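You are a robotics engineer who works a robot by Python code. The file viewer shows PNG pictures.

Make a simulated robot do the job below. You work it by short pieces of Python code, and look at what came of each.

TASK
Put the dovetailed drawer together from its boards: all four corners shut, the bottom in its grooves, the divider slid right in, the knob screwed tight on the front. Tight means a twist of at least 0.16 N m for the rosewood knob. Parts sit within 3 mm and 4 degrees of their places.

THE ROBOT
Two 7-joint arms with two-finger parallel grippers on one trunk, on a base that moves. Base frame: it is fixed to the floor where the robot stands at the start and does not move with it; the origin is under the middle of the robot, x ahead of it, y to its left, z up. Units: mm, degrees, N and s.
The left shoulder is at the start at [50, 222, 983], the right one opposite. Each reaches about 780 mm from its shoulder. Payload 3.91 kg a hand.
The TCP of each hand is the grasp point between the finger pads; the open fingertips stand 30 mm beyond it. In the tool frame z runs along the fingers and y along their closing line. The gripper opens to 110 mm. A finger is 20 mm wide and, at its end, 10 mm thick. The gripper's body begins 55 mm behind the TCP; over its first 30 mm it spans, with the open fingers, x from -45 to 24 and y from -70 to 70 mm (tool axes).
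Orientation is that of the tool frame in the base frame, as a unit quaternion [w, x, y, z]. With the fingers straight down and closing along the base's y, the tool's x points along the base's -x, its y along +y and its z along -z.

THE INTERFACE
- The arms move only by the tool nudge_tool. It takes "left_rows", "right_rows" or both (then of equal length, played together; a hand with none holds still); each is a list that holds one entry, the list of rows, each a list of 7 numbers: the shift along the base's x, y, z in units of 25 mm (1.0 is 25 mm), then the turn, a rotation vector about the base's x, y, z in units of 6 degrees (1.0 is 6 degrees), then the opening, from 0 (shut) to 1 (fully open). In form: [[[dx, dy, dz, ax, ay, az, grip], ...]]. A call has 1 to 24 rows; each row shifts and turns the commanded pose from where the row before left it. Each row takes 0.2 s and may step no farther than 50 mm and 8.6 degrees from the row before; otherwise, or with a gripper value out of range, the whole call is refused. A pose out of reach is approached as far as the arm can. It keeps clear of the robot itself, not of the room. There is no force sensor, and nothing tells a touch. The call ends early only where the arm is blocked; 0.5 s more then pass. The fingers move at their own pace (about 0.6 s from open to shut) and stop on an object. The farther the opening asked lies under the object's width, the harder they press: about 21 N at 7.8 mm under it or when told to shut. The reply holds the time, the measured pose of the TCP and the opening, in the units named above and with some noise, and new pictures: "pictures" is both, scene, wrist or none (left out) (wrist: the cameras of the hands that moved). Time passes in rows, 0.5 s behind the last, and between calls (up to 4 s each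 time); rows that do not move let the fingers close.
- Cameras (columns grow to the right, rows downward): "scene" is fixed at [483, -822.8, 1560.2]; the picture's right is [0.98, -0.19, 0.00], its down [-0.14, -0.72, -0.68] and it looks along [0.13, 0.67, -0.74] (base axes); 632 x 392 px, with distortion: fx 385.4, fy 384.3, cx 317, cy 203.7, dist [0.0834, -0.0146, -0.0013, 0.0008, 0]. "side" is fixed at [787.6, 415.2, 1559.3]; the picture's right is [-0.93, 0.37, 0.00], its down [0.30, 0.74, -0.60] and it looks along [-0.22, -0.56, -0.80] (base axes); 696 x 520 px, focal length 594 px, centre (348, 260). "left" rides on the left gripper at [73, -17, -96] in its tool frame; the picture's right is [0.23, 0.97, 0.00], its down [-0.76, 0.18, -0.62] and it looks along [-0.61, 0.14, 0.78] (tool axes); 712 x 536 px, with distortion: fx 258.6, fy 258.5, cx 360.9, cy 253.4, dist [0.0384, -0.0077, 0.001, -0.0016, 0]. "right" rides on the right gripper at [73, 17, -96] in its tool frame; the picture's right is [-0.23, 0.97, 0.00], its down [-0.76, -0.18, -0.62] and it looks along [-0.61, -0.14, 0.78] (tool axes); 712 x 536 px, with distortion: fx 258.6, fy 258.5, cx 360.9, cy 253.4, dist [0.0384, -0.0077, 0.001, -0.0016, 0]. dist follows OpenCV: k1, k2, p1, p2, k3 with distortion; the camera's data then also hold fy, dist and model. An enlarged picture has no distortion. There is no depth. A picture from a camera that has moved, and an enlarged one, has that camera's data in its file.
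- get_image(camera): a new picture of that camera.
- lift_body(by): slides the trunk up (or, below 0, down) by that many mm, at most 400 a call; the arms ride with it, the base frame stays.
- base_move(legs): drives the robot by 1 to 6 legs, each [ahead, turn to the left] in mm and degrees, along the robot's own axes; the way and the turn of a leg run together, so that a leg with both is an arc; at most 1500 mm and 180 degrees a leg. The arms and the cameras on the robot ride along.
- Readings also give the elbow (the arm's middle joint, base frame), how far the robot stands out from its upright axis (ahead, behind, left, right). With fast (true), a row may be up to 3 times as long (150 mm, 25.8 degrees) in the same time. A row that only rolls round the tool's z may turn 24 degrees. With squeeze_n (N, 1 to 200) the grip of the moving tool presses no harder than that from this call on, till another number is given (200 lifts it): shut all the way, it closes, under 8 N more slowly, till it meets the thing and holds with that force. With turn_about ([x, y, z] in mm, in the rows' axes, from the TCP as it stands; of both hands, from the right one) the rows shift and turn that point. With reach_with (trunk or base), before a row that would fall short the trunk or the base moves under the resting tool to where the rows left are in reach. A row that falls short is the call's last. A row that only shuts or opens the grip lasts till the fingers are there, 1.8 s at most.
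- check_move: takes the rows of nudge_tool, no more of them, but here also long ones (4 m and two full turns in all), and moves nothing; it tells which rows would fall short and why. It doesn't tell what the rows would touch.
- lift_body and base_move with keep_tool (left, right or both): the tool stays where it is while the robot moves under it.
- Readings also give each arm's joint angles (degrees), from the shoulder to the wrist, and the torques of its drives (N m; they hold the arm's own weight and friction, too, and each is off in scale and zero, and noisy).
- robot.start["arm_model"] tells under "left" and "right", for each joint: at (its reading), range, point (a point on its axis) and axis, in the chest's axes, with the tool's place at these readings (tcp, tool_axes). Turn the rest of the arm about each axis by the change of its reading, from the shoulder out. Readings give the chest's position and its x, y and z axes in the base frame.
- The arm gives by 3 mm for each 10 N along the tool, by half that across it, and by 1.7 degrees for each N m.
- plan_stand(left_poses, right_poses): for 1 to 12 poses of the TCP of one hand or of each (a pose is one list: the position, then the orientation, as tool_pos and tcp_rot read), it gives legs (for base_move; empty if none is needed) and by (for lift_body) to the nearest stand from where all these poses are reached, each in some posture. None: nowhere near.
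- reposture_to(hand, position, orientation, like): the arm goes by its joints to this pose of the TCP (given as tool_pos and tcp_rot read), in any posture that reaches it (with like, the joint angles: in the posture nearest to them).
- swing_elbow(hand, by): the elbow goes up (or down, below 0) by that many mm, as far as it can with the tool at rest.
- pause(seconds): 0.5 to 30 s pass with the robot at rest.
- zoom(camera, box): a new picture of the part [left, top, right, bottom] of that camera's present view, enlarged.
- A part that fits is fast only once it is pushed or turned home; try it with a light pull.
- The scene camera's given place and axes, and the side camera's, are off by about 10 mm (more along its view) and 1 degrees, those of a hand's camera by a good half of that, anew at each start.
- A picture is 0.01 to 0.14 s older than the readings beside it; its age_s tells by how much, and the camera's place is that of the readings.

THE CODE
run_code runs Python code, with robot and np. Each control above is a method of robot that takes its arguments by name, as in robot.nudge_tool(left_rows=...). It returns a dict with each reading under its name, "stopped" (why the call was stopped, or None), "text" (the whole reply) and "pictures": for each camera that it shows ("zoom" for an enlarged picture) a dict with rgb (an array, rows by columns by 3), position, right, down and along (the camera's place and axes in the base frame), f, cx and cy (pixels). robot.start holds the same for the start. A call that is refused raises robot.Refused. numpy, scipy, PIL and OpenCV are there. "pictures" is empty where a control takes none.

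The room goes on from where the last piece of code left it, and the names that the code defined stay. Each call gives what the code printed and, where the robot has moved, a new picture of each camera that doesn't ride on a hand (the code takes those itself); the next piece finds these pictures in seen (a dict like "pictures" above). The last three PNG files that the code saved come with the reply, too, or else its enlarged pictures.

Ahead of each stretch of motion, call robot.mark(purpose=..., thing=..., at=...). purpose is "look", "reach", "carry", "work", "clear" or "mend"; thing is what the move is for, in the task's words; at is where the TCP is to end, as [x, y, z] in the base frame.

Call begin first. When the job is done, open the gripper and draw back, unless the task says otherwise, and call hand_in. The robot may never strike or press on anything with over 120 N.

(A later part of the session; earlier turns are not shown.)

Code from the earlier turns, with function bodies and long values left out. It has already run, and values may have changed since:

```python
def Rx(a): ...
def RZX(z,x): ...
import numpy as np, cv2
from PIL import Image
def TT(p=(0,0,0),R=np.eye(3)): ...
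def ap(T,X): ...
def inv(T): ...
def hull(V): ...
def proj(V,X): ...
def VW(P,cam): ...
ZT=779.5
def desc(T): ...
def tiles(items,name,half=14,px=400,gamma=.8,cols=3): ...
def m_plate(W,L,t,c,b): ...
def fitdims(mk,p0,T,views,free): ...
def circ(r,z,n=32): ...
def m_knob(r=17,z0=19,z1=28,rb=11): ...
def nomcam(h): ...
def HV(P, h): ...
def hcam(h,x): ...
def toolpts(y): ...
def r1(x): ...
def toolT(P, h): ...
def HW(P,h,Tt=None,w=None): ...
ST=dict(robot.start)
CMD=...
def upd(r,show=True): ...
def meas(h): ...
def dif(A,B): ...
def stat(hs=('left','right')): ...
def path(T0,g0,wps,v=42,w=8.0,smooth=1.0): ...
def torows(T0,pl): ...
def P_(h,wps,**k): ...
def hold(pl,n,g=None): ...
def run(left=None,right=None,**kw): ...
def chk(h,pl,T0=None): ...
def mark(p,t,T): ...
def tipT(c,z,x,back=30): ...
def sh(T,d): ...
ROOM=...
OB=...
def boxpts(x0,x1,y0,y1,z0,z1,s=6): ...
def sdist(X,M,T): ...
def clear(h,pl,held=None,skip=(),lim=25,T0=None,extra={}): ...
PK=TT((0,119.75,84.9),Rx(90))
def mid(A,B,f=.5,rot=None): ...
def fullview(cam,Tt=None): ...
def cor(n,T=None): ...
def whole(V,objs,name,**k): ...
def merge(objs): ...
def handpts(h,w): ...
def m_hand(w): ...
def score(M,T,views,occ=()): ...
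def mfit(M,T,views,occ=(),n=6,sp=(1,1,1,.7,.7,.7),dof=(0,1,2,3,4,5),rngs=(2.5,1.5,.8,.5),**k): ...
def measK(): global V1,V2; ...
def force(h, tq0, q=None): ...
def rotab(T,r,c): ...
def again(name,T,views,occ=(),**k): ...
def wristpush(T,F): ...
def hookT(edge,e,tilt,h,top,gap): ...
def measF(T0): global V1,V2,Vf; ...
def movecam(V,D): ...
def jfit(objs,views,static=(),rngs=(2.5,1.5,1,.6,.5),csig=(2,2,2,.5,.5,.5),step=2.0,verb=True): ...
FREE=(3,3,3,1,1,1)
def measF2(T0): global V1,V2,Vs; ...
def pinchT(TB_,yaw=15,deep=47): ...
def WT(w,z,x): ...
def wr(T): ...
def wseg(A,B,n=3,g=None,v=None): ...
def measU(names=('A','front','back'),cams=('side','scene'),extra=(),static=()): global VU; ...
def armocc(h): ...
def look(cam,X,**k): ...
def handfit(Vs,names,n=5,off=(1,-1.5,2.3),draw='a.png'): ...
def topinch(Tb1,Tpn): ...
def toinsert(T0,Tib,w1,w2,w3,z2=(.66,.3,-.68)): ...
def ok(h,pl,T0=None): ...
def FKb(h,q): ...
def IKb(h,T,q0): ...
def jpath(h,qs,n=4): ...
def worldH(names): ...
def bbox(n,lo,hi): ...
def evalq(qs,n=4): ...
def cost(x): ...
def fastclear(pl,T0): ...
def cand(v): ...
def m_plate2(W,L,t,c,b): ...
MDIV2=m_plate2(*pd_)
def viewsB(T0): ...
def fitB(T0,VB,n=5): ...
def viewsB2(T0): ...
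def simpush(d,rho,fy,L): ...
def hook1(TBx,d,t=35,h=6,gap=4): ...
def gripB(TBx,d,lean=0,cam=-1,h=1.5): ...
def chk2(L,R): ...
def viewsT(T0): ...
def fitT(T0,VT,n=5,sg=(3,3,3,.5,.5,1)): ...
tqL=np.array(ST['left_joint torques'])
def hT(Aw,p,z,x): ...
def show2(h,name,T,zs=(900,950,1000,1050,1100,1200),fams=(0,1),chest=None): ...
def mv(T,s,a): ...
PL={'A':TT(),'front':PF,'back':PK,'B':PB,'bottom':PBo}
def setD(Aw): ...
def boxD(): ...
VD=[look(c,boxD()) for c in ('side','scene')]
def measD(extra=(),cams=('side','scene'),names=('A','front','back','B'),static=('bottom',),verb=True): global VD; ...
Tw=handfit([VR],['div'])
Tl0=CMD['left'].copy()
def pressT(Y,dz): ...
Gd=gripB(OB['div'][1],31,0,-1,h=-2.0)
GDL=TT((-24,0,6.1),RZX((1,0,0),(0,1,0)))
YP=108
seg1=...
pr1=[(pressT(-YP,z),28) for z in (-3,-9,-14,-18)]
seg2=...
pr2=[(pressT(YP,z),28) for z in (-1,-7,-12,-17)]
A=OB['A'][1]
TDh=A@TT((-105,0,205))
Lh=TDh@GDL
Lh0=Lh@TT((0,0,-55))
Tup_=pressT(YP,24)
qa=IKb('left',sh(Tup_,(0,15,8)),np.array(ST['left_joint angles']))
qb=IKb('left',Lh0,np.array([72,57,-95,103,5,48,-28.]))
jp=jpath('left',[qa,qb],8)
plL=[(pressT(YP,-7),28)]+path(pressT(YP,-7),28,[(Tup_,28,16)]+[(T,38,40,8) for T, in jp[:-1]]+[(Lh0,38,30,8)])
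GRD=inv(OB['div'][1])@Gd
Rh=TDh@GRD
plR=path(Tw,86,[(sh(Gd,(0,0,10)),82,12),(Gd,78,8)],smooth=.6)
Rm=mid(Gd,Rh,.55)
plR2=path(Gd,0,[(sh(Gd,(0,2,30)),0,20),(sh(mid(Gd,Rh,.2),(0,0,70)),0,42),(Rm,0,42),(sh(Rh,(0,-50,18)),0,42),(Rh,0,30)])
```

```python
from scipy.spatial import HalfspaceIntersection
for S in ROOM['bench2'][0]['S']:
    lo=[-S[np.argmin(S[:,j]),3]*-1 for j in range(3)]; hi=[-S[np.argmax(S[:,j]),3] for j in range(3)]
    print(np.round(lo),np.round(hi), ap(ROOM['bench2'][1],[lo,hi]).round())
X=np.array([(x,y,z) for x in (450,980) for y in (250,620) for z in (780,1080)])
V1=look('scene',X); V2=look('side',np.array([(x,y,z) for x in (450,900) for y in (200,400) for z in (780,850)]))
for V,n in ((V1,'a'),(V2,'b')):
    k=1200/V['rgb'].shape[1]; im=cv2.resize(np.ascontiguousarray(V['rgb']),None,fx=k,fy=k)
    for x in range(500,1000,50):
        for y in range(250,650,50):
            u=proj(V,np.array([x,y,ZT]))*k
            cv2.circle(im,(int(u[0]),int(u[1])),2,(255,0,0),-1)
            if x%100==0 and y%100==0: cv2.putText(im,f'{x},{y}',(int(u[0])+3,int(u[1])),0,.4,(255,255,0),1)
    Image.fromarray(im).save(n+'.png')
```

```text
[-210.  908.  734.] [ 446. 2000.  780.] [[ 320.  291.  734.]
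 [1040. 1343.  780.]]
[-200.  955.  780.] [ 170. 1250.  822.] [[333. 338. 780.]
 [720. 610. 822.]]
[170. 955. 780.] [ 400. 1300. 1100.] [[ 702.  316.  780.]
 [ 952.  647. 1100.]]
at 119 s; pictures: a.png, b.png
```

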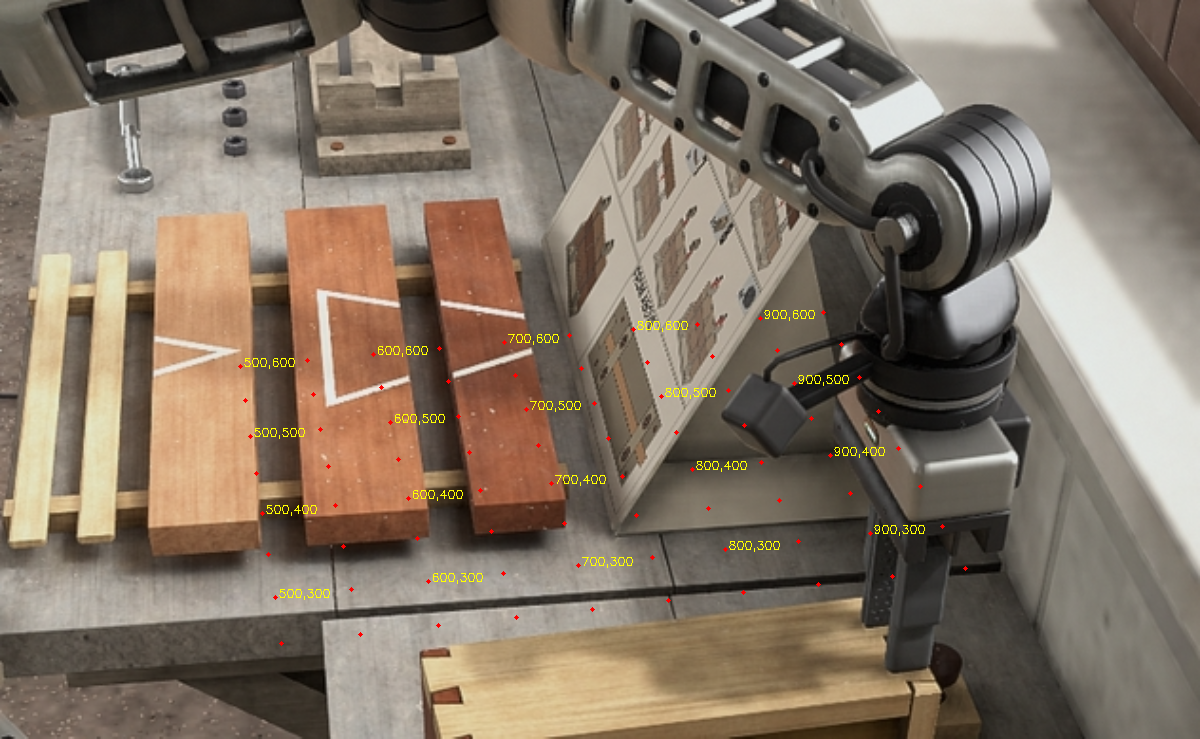

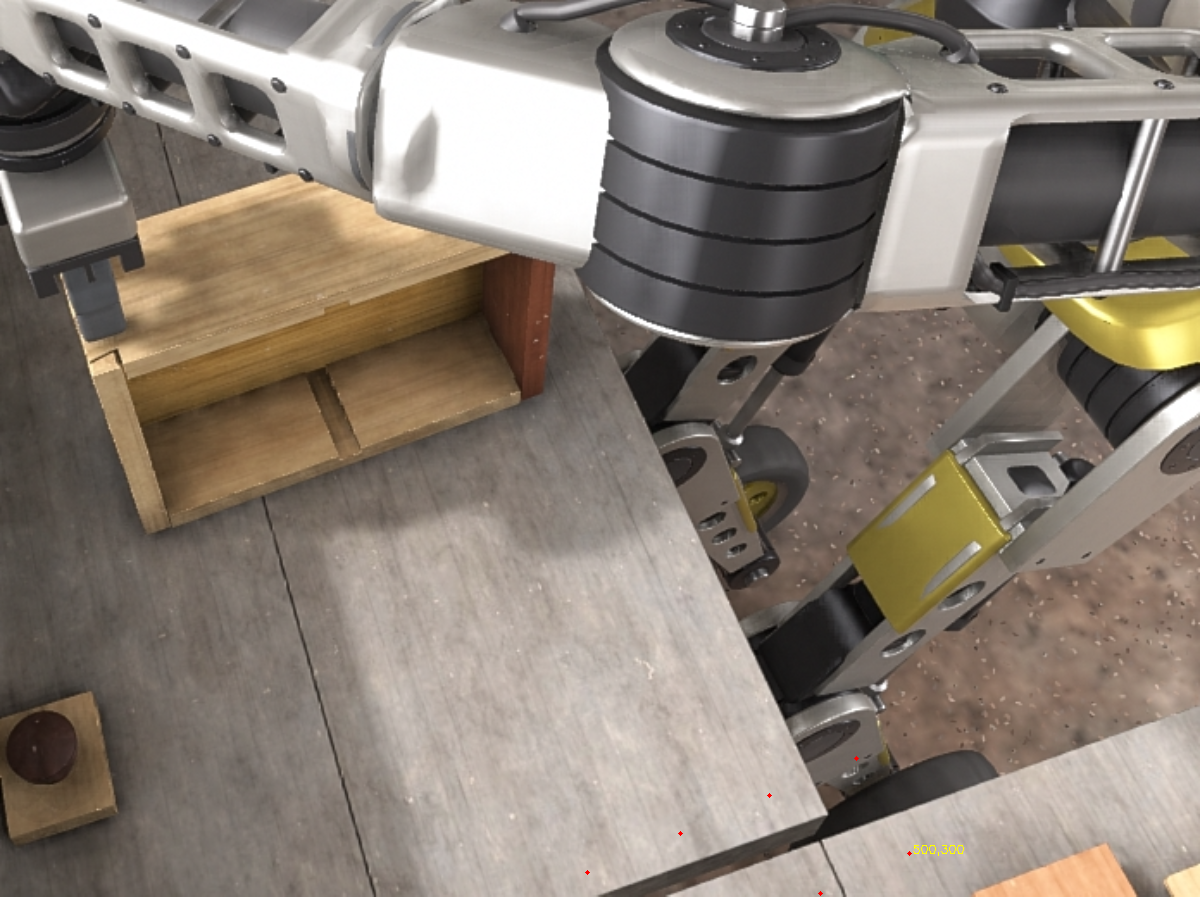

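```python
ROOM['bench2'][0]['S']=ROOM['bench2'][0]['S'][:2]
ROOM['easel']=[dict(S=[hull([(x+(y-325)*.059,y,z) for x,z in ((725,780),(960,780),(870,1100),(900,1100)) for y in (318,750)])]),TT()]
wp=[]
for k,(T,) in enumerate(jp):
    T=T.copy(); f=(k+1)/8
    T[:3,3]=np.array(Tup_[:3,3])*(1-f)+Lh0[:3,3]*f+np.array([0,0,10])*np.sin(np.pi*f)
    wp.append((T,38,40,8.3))
wp[-1]=(Lh0,38,30,8.3)
plL=[(pressT(YP,-7),28)]+path(pressT(YP,-7),28,[(Tup_,28,16)]+wp)
print(len(plL)); clear('left',plL[3:],T0=plL[2][0],lim=40)
plRa=[(CMD['right'],86)]*3+plR
nL=len(plL)
chk2(plL,plRa+[(Gd,0)]*4+plR2)
print(len(plRa),len(plR2),nL)
```

```text
27
clear left 24 [(('fing', 'back'), (15.5, 0)), (('fing', 'B'), (15.9, 0)), (('wrist', 'easel'), (23.4, 16)), (('fing', 'bottom'), (25.5, 0))]
every row is in reach
7 18 27
at 119 s; pictures: scene, side
```

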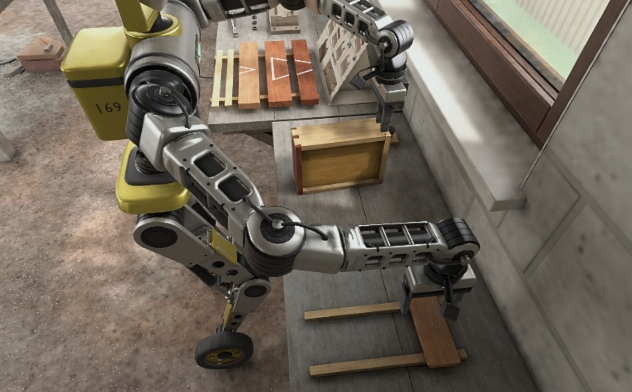

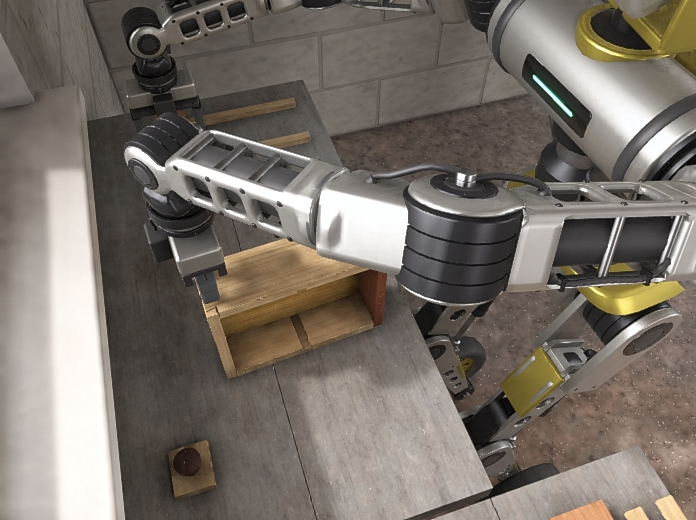

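```python
plLa=[(pressT(YP,-7),28)]+path(pressT(YP,-7),28,[(pressT(YP,22),28,12)],smooth=.6)
plRa=[(CMD['right'],86)]*2+plR
mark('reach','divider',Gd)
run(left=plLa,right=plRa); run(right=[(Gd,0)]); stat()
VR=look('right',cor('div'))
TDm=mfit(MDIV2,OB['div'][1],[VR],sig=(3,3,3,.5,.5,1)); GRD2=inv(TDm)@VR['Tt']; print('hand in divider',dif(GRD2,GRD))
whole(VR,[[MDIV2,TDm]],'a.png',occ=VR['occ'])
```

```text
t 121.4 chest [271.7, -0.1, 1153.4] [272.8, -2.4, 0.1]
left [791.3, -41.8, 997.8] meas-cmd [ 0.46 -0.32 -1.4  -0.11 -0.    0.25] w 27.7 
   q [104.6, -4.5, -110.4, 54.4, -65.4, 81.7, -124.7] el [611.7, 183.1, 1221.2] 
   tq [14.01, 0.9, 3.94, -3.18, 0.05, -0.01, -0.08]
right [772.7, -479.9, 819.2] meas-cmd [ 0.65  1.36 -2.3  -0.25 -0.07  0.04] w 59.4 
   q [61.8, 54.8, -69.9, 55.3, 78.5, -78.2, -87.5] el [492.3, -452.5, 1071.9] 
   tq [13.33, 4.57, 4.5, 0.92, 0.01, -0.08, 0.11]
mfit [0.57, 0.53, 0.46, 0.45, 0.43, 0.43] d [-3.92 -6.37  6.73 -0.13  0.12 -0.45] 2nd [ 4.71  8.98 -8.69  0.12  0.2   0.02]
hand in divider [ 3.46 10.24 -9.95 -0.06 -0.19  0.36]
at 121 s; pictures: scene, side, a.png
```

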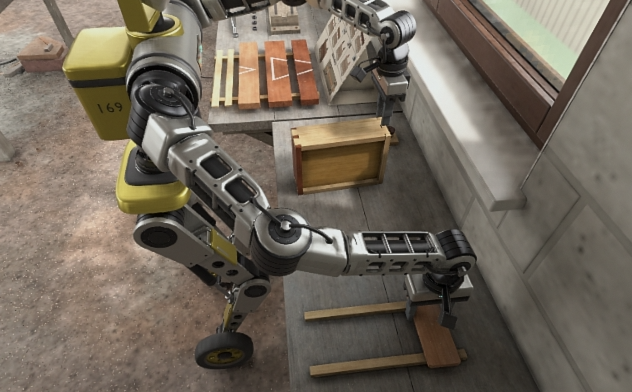

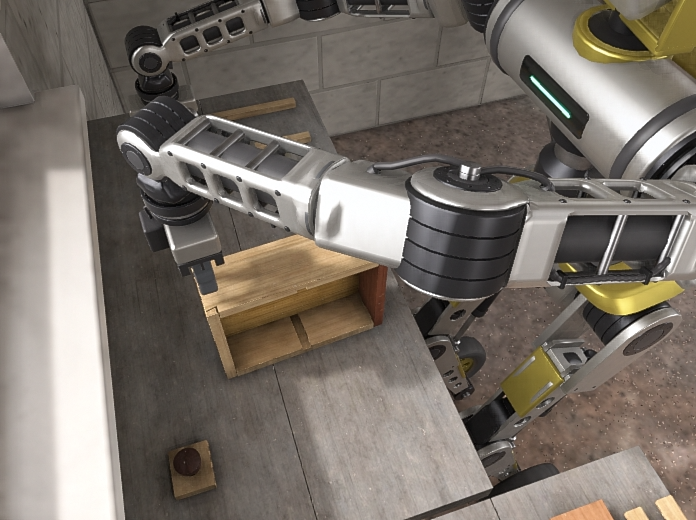

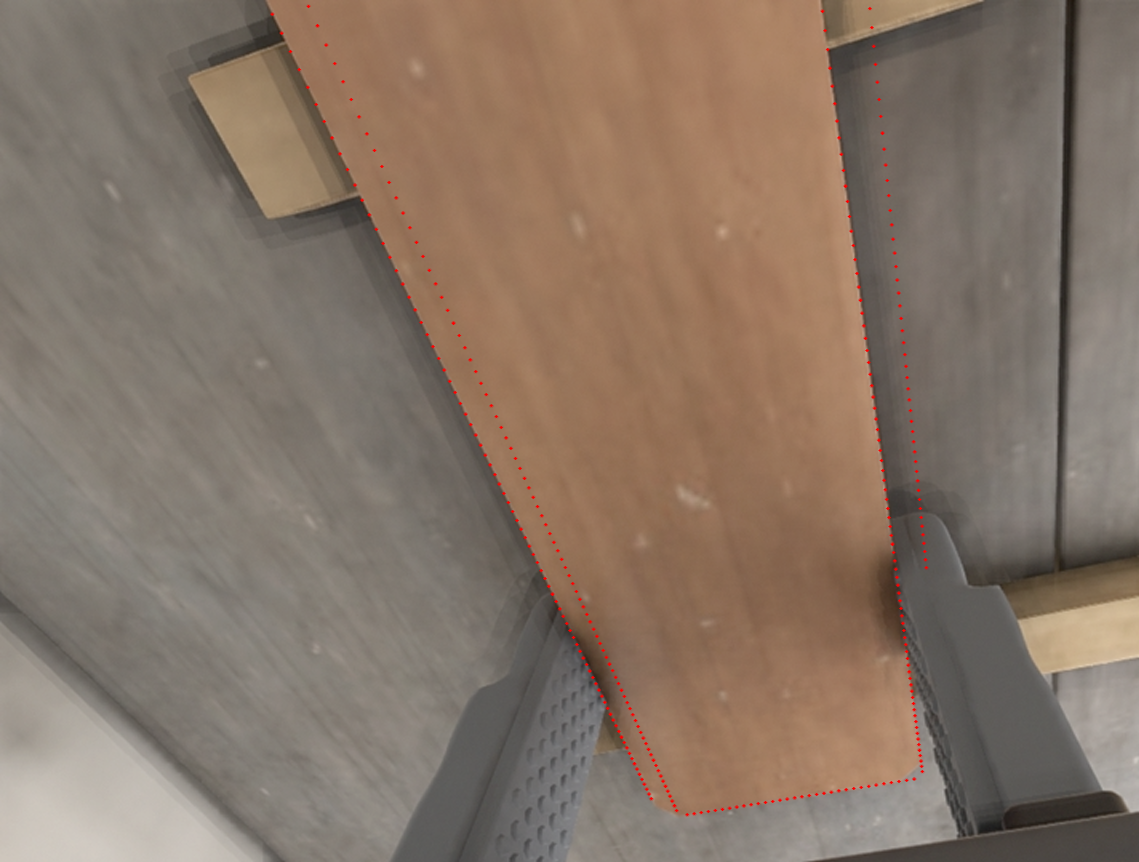

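```python
T1=CMD['left']; wp=[]
for k,(T,) in enumerate(jp):
    T=T.copy(); f=(k+1)/8
    T[:3,3]=np.array(T1[:3,3])*(1-f)+Lh0[:3,3]*f+np.array([-32,0,14])*np.sin(np.pi*f)
    wp.append((T,38,40,8.3))
wp[-1]=(Lh0,38,30,8.3)
plL=P_('left',wp); clear('left',plL,lim=45)
plR2=path(Gd,0,[(sh(Gd,(0,2,30)),0,16),(sh(mid(Gd,Rh,.2),(0,0,70)),0,34),(Rm,0,34),(sh(Rh,(0,-50,18)),0,32),(Rh,0,20)])
print(len(plL),len(plR2)); chk2(plL,plR2)
def handgap(L,R,gl=None):
    n=max(len(L),len(R)); L=hold(L,n-len(L)); R=hold(R,n-len(R)); out=[]
    from scipy.spatial import cKDTree
    for (Tl,gl),(Tr,gr) in zip(L,R):
        a=np.vstack([ap(Tl,X) for X in handpts('left',gl).values()]); b=np.vstack([ap(Tr,X) for X in handpts('right',max(gr,60)).values()])
        out.append(int(cKDTree(a).query(b)[0].min()))
    return out
print(handgap(plL,plR2))
```

```text
clear left 24 [(('fing', 'back'), (19.4, 1)), (('fing', 'B'), (19.6, 2)), (('fing', 'bottom'), (29.8, 0)), (('wrist', 'easel'), (38.4, 17)), (('cam', 'easel'), (44.6, 23))]
24 23
every row is in reach
[329, 336, 335, 321, 308, 293, 274, 257, 241, 222, 206, 193, 175, 152, 130, 108, 87, 65, 43, 28, 20, 14, 11, 11]
at 121 s; pictures: scene, side
```

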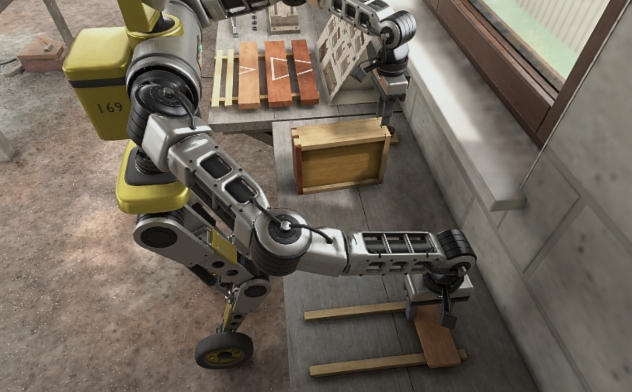

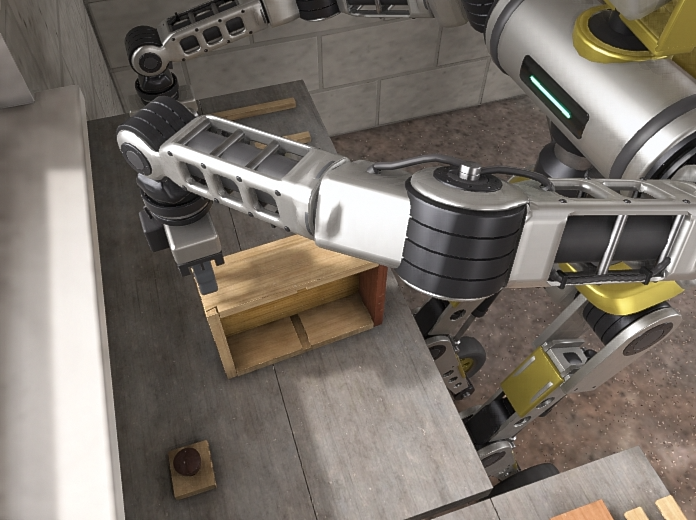

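```python
mark('carry','divider',Rh)
run(left=plL,right=[(CMD['right'],0)]+plR2); stat()
T0=CMD['right']@inv(GRD)
VH=[look('side',cor('div',T0)),look('scene',cor('div',T0)),look('left',cor('div',T0)),look('right',cor('div',T0))]
for V,n in zip((VH[0],VH[2],VH[3]),'abc'): whole(V,[[MDIV2,T0]],n+'.png',occ=V['occ'])
```

```text
t 126.7 chest [272.2, 0.8, 1164.1] [272.8, -2.5, 0.1]
left [679.4, 141.9, 989.6] meas-cmd [-1.31  0.65 -1.   -0.    0.49  0.14] w 37.7 
   q [76.7, 62.9, -106.6, 98.9, 9.6, 54.8, -33.1] el [469.2, 480.5, 1124.2] 
   tq [9.06, 0.83, 5.54, 0.92, 0.56, 0.36, -0.12]
right [713.8, 62.9, 1007.9] meas-cmd [ 1.17  0.28 -4.6  -0.    0.46 -0.21] w 59.4 
   q [87.8, 0.8, -80.2, 75.9, 85.8, -98.9, 74.2] el [620.4, -207.9, 1156.5] 
   tq [14.55, 0.09, 5.61, 0.54, -0.01, 0.04, 0.09]
at 127 s; pictures: scene, side, a.png, b.png, c.png
```

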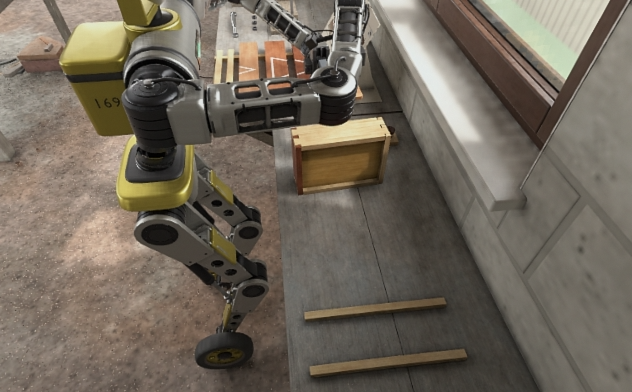

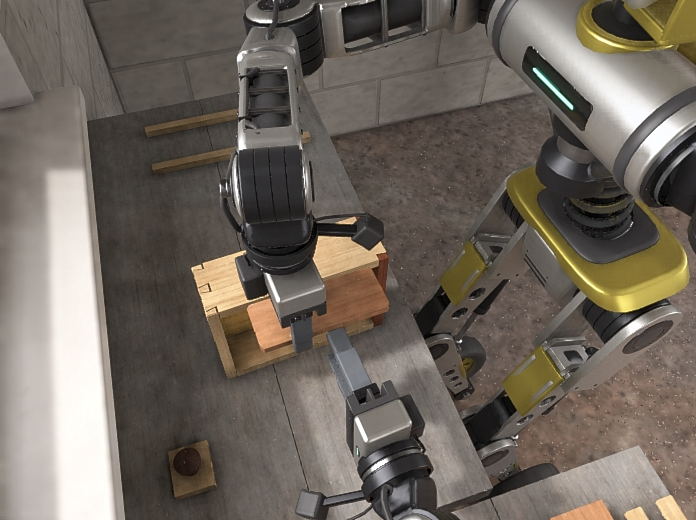

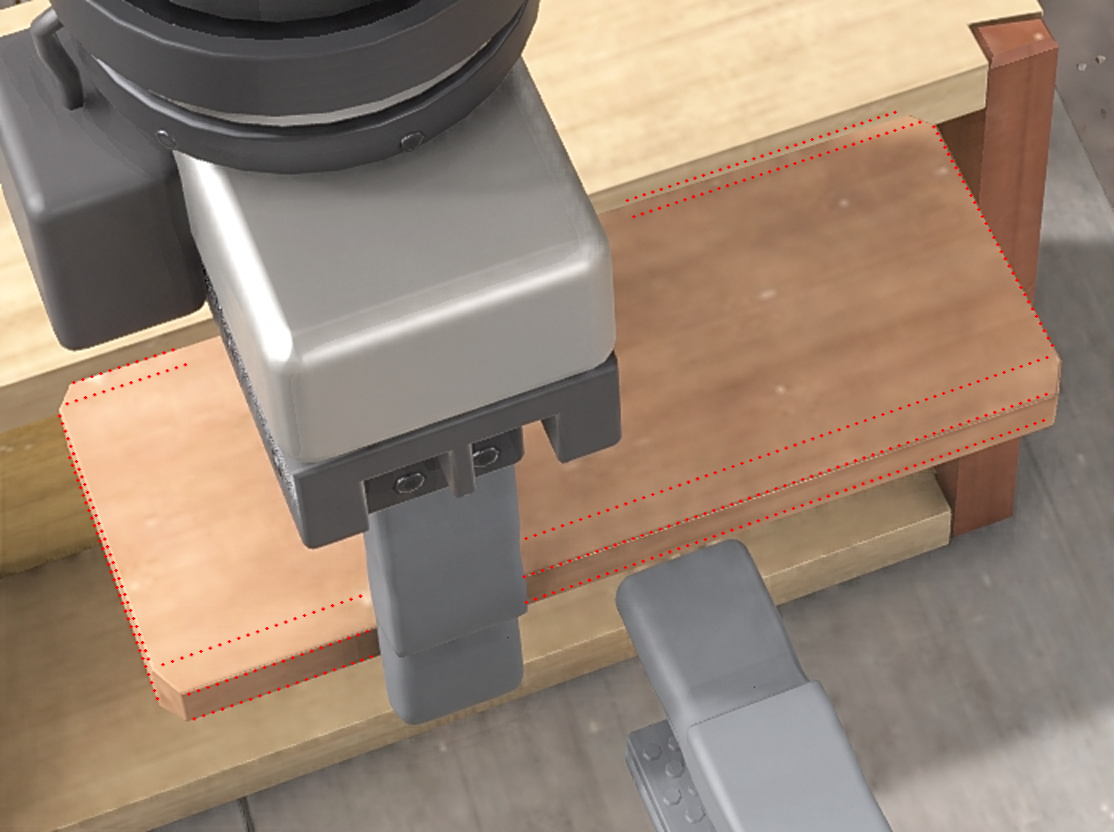

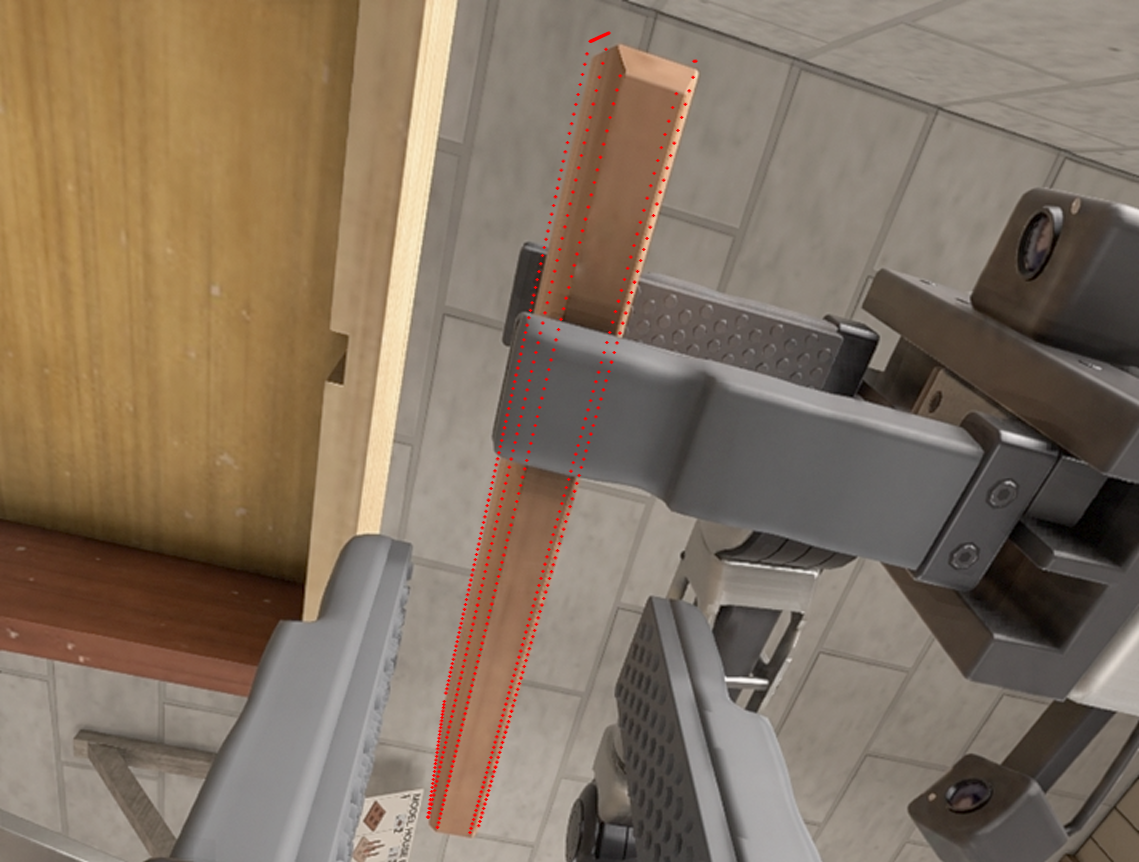

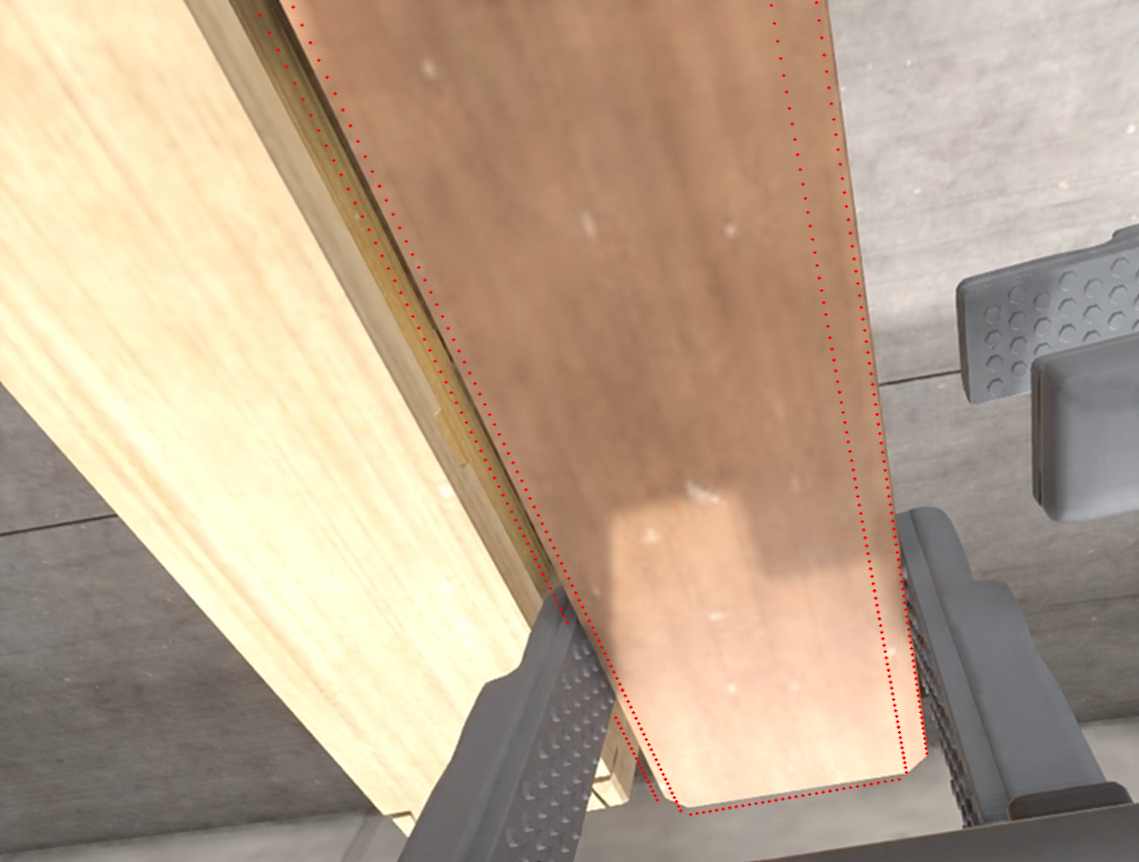

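```python
Ts,Vs,sc=jfit([[MDIV2,T0,FREE]]+[[OB[n][0],OB[n][1],None] for n in ('A','B','front')],[VH[0],VH[2],VH[3]],static=[OB['bottom'],OB['back']],rngs=(2,1.3,.8,.5))
Tdw=Ts[0]; print('world',dif(Tdw,T0))
Tdl=mfit(MDIV2,T0,[VH[2]],sig=(3,3,3,.6,.6,.6),rngs=(2,1.2,.8,.5)); print('left cam',dif(Tdl,T0))
print('left hand in divider',dif(inv(Tdl)@VH[2]['Tt'],GDL@TT((0,0,-55))))
whole(VH[2],[[MDIV2,Tdl]],'a.png',occ=VH[2]['occ'])
print(np.round(np.unique(np.array(MDIV2['E']).reshape(-1,3),axis=0),2))
```

```text
jfit score 1604 med 0.067 [('side', 0, 214), ('left', 0, 513), ('left', 2, 382), ('left', 3, 217), ('right', 0, 262), ('right', 1, 152), ('right', 2, 356)]
   d [-0.13  0.7  -0.42 -0.24  0.2  -0.4 ] sd [0.09 0.1  0.11 0.1  0.06 0.07]
   d [ 0.83  1.72 -1.12 -0.05  0.54  0.49] sd [0.21 0.31 0.17 0.05 0.04 0.08]
   d [-1.88 -0.15  2.62 -0.18 -0.18  0.18] sd [0.31 0.11 0.12 0.02 0.1  0.07]
world [-0.15  0.67 -0.42 -0.24  0.2  -0.4 ]
mfit [0.49, 0.48, 0.48, 0.44, 0.43, 0.43] d [-1.48 -2.72  0.75 -0.13 -0.35 -0.63] 2nd [-0.02  0.19 -0.02 -0.02  0.01  0.02]
left cam [-1.48 -2.72  0.75 -0.13 -0.35 -0.63]
left hand in divider [-2.15  0.01 -0.79 -0.91  0.11  0.68]
[[-30.3  -73.03   2.28]
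 [-30.3  -73.03  10.02]
 [-30.3   73.03   2.28]
 [-30.3   73.03  10.02]
 [-25.3  -75.31   0.  ]
 [-25.3  -75.31  12.3 ]
 [-25.3   75.31   0.  ]
 [-25.3   75.31  12.3 ]
 [ 25.3  -75.31   0.  ]
 [ 25.3  -75.31  12.3 ]
 [ 25.3   75.31   0.  ]
 [ 25.3   75.31  12.3 ]
 [ 30.3  -73.03   2.28]
 [ 30.3  -73.03  10.02]
 [ 30.3   73.03   2.28]
 [ 30.3   73.03  10.02]]
at 127 s; pictures: a.png
```

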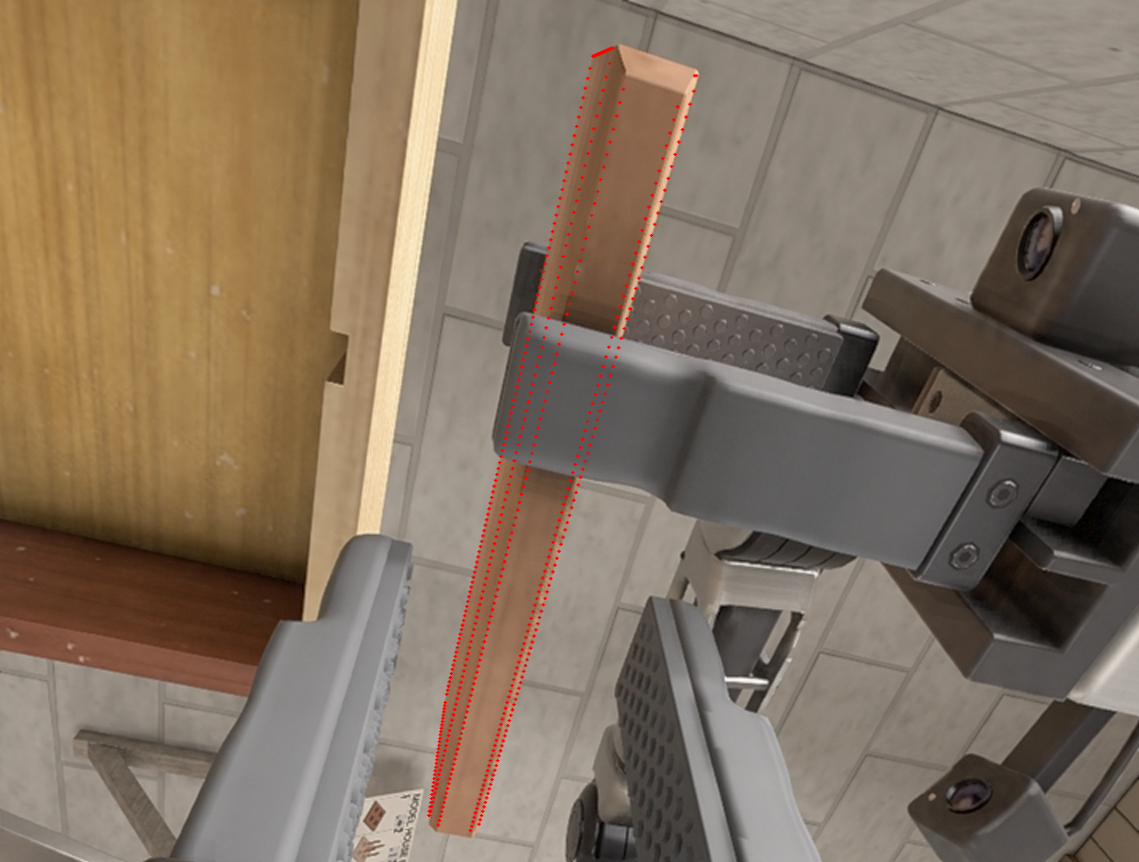

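```python
GDL=TT((-19,0,6.15),RZX((1,0,0),(0,1,0)))
Lg=CMD['left']@inv(inv(Tdl)@VH[2]['Tt'])@GDL
print(dif(Lg,CMD['left']))
pl=P_('left',[(Lg@TT((0,0,-18)),36,22),(Lg,30,12)],smooth=.7)+[(Lg,0)]
print(len(pl),ok('left',pl))
mark('reach','divider',Lg)
run(left=pl); stat()
VH=[look('side',cor('div',T0)),look('left',cor('div',T0))]
whole(VH[0],[],'a.png'); whole(VH[1],[[MDIV2,VH[1]['Tt']@inv(GDL)]],'b.png',occ=VH[1]['occ'])
```

```text
[ -0.04 -62.15   0.95  -0.1   -0.91  -0.68]
6 ok
t 128.8 chest [272.9, 0.5, 1154.6] [272.8, -2.4, 0.1]
left [679.6, 79.7, 992.1] meas-cmd [-1.07  0.6   0.55 -0.06  0.51  0.25] w 11.6 
   q [76.4, 56.4, -104.1, 103.1, 11.2, 44.6, -33.8] el [496.9, 461.5, 1107.7] 
   tq [10.63, 0.26, 6.48, 1.57, 0.59, 0.64, -0.23]
right [713.6, 63.9, 1010.3] meas-cmd [ 0.97  1.28 -2.2  -0.    0.23 -0.21] w 59.4 
   q [88.8, 0.7, -79.5, 75.7, 86.4, -99.9, 74.2] el [621.9, -203.6, 1152.3] 
   tq [14.9, -0.01, 5.06, 0.73, -0.04, -0.1, 0.18]
at 129 s; pictures: scene, side, a.png, b.png
```

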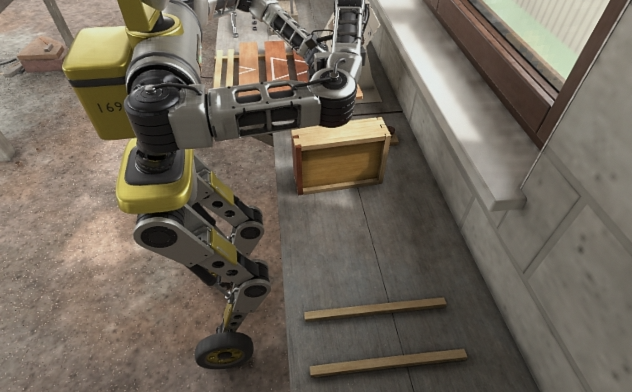

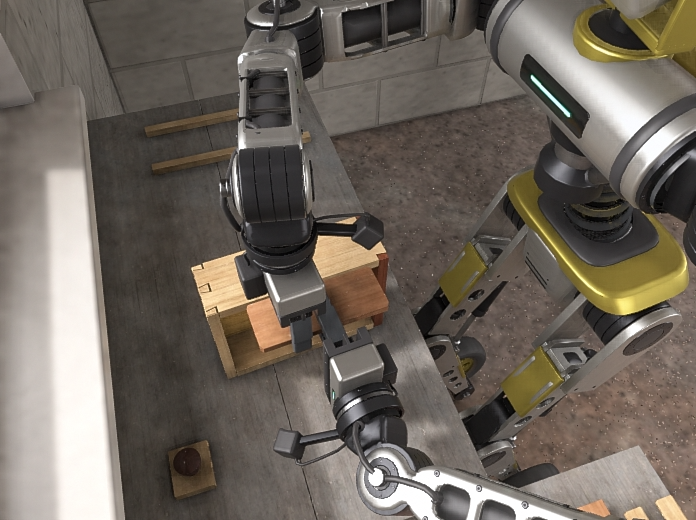

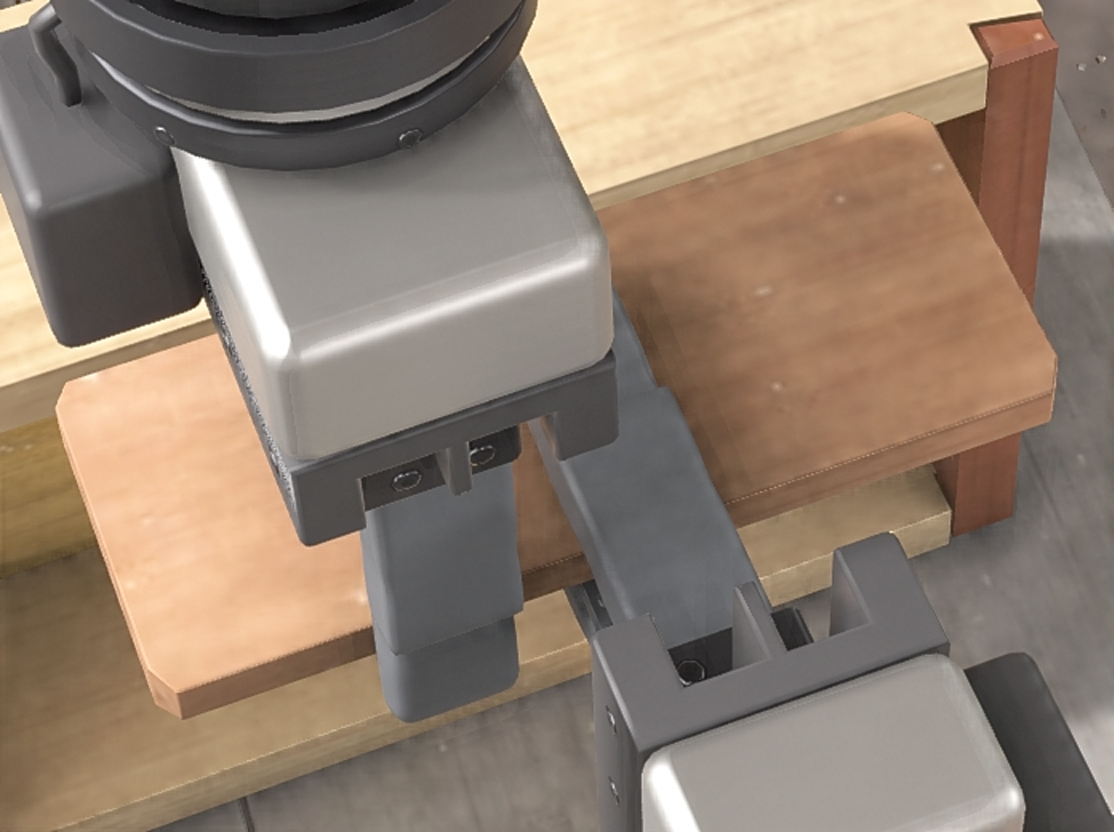

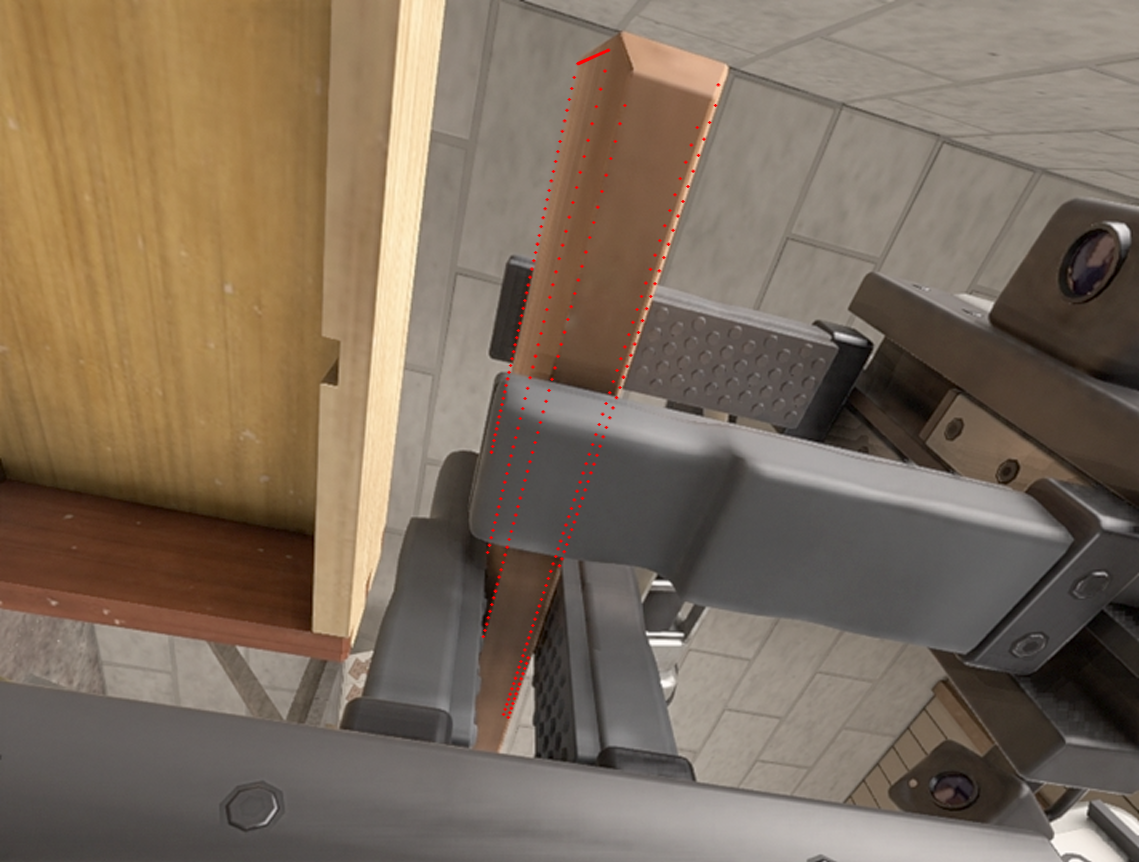

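```python
A=OB['A'][1]
PD=TT((-9.3,6.15,84.9),Rx(90)); PL['div']=PD
GDL=inv(Tdw)@CMD['left']; print(desc(GDL))
GDL=TT((-19,-1,6.15),RZX((1,0,0),(0,1,0)))
Lin=A@PD@GDL
def back_(T,d): return sh(T,-A[:3,0]*d)
Ls0=back_(Lin,73)
Tl=CMD['left']
La=sh(Tl,(0,2,-28)); Lb=mid(Tl,Ls0,.55); Lb[:3,3]=back_(Lin,92)[:3,3]+(0,0,40); Lc=back_(Lin,86)
plL=[(Tl,0)]*2+P_('left',[(La,0,18),(Lb,0,25,7.5),(sh(Lc,(0,0,8)),0,25,7.5),(Ls0,0,12)])
Rg=hT(A,(0,32,163),(0,0,-1),(0,-1,0)); Rg0=sh(Rg,(0,0,48))
Tr=CMD['right']
plR=[(Tr,100)]*2+path(Tr,100,[(sh(Tr,(0,-3,22)),104,14),(sh(Rg0,(0,25,22)),104,24),(Rg0,104,14)])
print(len(plL),len(plR)); chk2(plL,plR)
clear('left',plL,held=('div',inv(GDL),12),lim=30); clear('right',plR,lim=20,skip=('div',))
n=max(len(plL),len(plR)); L_=hold(plL,n-len(plL)); R_=hold(plR,n-len(plR))
print(handgap(L_,R_)); print([round(min(sdist(ap(R_[i][0],X),MDIV2,L_[i][0]@inv(GDL)) for X in handpts('right',R_[i][1]).values())) for i in range(n)])
```

```text
[-16.14  -0.75   7.54  70.34  68.65  69.83]
19 11
every row is in reach
clear left 19 [(('held', 'table'), (9.6, 18)), (('held', 'B'), (11.8, 18)), (('held', 'A'), (12.1, 18)), (('wrist', 'bench2'), (14.6, 16)), (('wrist', 'table'), (26.0, 18)), (('wrist', 'easel'), (28.4, 16))]
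clear right 11 [(('fing', 'B'), (11.7, 10))]
[6, 6, 6, 9, 23, 31, 34, 39, 43, 48, 54, 60, 65, 70, 75, 79, 83, 86, 88]
[17, 17, 18, 28, 33, 28, 24, 18, 10, 7, 9, 8, 7, 6, 9, 13, 15, 19, 21]
at 129 s; pictures: scene, side
```

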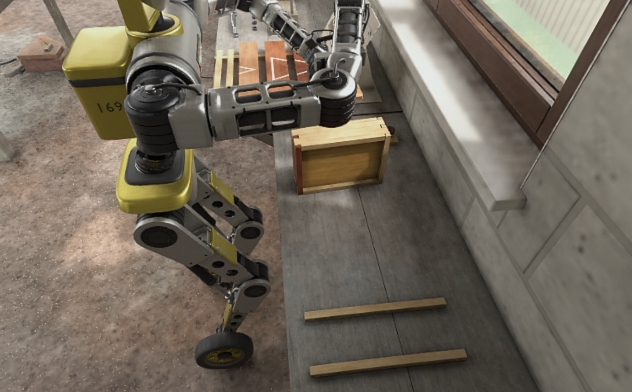

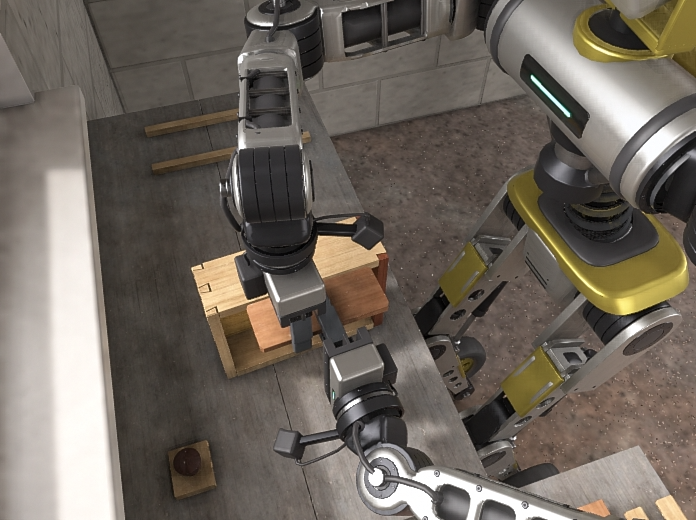

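```python
Lb[:3,3]=back_(Lin,90)[:3,3]+(0,0,42); Lc=back_(Lin,80)
plL=[(Tl,0)]*2+P_('left',[(La,0,18),(Lb,0,25,7.5),(sh(Lc,(0,0,10)),0,25,7.5),(Ls0,0,10)])
plR=[(Tr,100)]*2+path(Tr,100,[(sh(Tr,(0,-3,24)),104,14),(sh(Rg,(0,25,92)),104,20),(sh(Rg,(0,0,72)),104,7),(sh(Rg,(0,0,45)),102,9),(Rg,100,14)])
n=max(len(plL),len(plR)); L_=hold(plL,n-len(plL)); R_=hold(plR,n-len(plR)); print(len(plL),len(plR))
gaps=[round(min(sdist(ap(R_[i][0],X),MDIV2,L_[i][0]@inv(GDL)) for X in handpts('right',R_[i][1]).values())) for i in range(n)]; print(gaps); print(handgap(L_,R_))
clear('left',plL,held=('div',inv(GDL),12),lim=30); clear('right',plR,lim=20,skip=('div',)); chk2(plL,plR)
```

```text
19 20
[17, 17, 18, 29, 40, 39, 40, 39, 34, 28, 20, 17, 16, 13, 10, 8, 14, 15, 15, 15]
[6, 6, 6, 9, 21, 41, 49, 58, 66, 71, 76, 79, 82, 80, 77, 72, 64, 56, 46, 42]
clear left 19 [(('held', 'table'), (9.6, 18)), (('held', 'B'), (11.8, 18)), (('held', 'A'), (12.1, 18)), (('wrist', 'bench2'), (17.7, 17)), (('wrist', 'table'), (26.0, 18))]
clear right 20 [(('fing', 'B'), (9.7, 19))]
every row is in reach
at 129 s; pictures: scene, side
```

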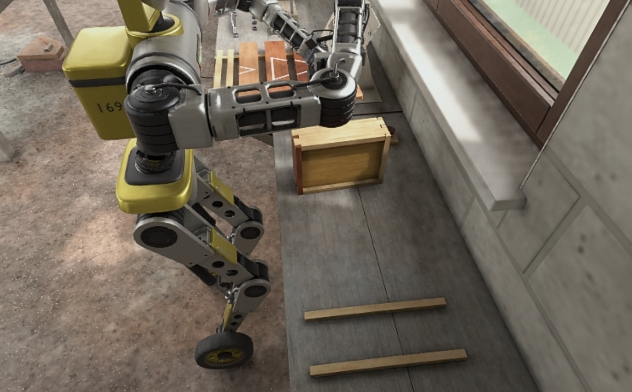

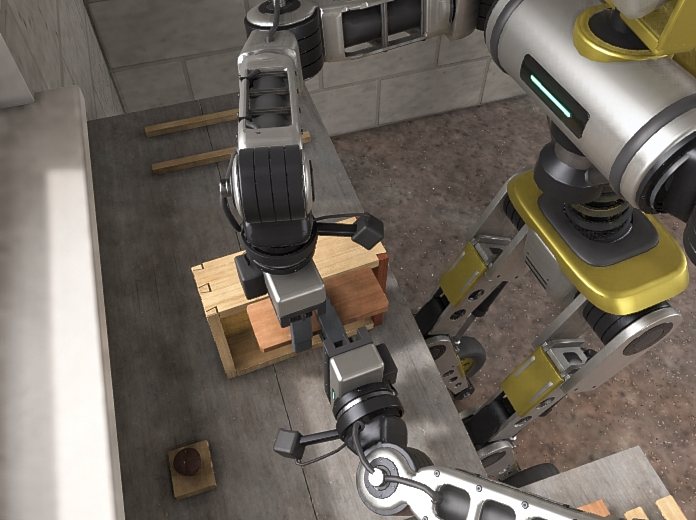

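```python
Rg=hT(A,(0,37,163),(0,0,-1),(0,-1,0))
plR=[(Tr,100)]*2+path(Tr,100,[(sh(Tr,(0,-3,24)),104,14),(sh(Rg,(0,25,92)),104,17),(sh(Rg,(0,0,72)),104,6),(sh(Rg,(0,0,45)),102,9),(Rg,100,15)])
n=max(len(plL),len(plR)); L_=hold(plL,n-len(plL)); R_=hold(plR,n-len(plR))
gaps=[round(min(sdist(ap(R_[i][0],X),MDIV2,L_[i][0]@inv(GDL)) for X in handpts('right',R_[i][1]).values())) for i in range(n)]; print(n,gaps)
assert min(gaps)>12
mark('carry','divider',Lin)
run(left=plL,right=plR); stat()
T0=CMD['left']@inv(GDL)
def viewsD(T0):
    X=np.vstack([cor('div',T0),ap(OB['A'][1],[(-40,y,z) for y in (-30,45) for z in (0,170)])])
    Vs=[look('side',X),look('left',np.vstack([X,boxD()])),look('right',np.vstack([X,ap(OB['A'][1],[(x,y,170) for x in (-45,45) for y in (-60,120)])]))]
    Vs[1]['occ']=Vs[1]['occ']+[(m_hand(ST['right_grip_width']),meas('right'))]
    return Vs
VV=viewsD(T0)
for V,n in zip(VV,'abc'): whole(V,[[MDIV2,T0],OB['A'],OB['B']],n+'.png',occ=V['occ']+[OB['bottom'],OB['front'],OB['back']])
```

```text
22 [17, 17, 18, 29, 41, 39, 39, 38, 34, 28, 22, 21, 21, 25, 26, 23, 19, 21, 21, 20, 20, 20]
t 134.0 chest [274.2, 0.8, 1153.7] [272.8, -2.4, 0.1]
left [682.6, 58.5, 863.9] meas-cmd [ 0.93 -0.06  0.5   0.05  0.52  0.19] w 11.6 
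   q [46.1, 44.4, -82.8, 84.4, -6.2, 49.8, -124.4] el [488.1, 416.2, 1000.6] 
   tq [9.96, 2.03, 5.03, 3.08, 0.61, 0.5, -0.06]
right [722.1, -42.8, 938.9] meas-cmd [ 2.25 -0.5  -3.6  -0.    0.11 -0.09] w 99.8 
   q [83.1, 20.5, -85.6, 91.1, 83.7, -92.1, 69.8] el [606.8, -305.7, 1119.4] 
   tq [15.05, 0.17, 5.93, 1.09, 0.11, -0.16, 0.19]
at 134 s; pictures: scene, side, a.png, b.png, c.png
```

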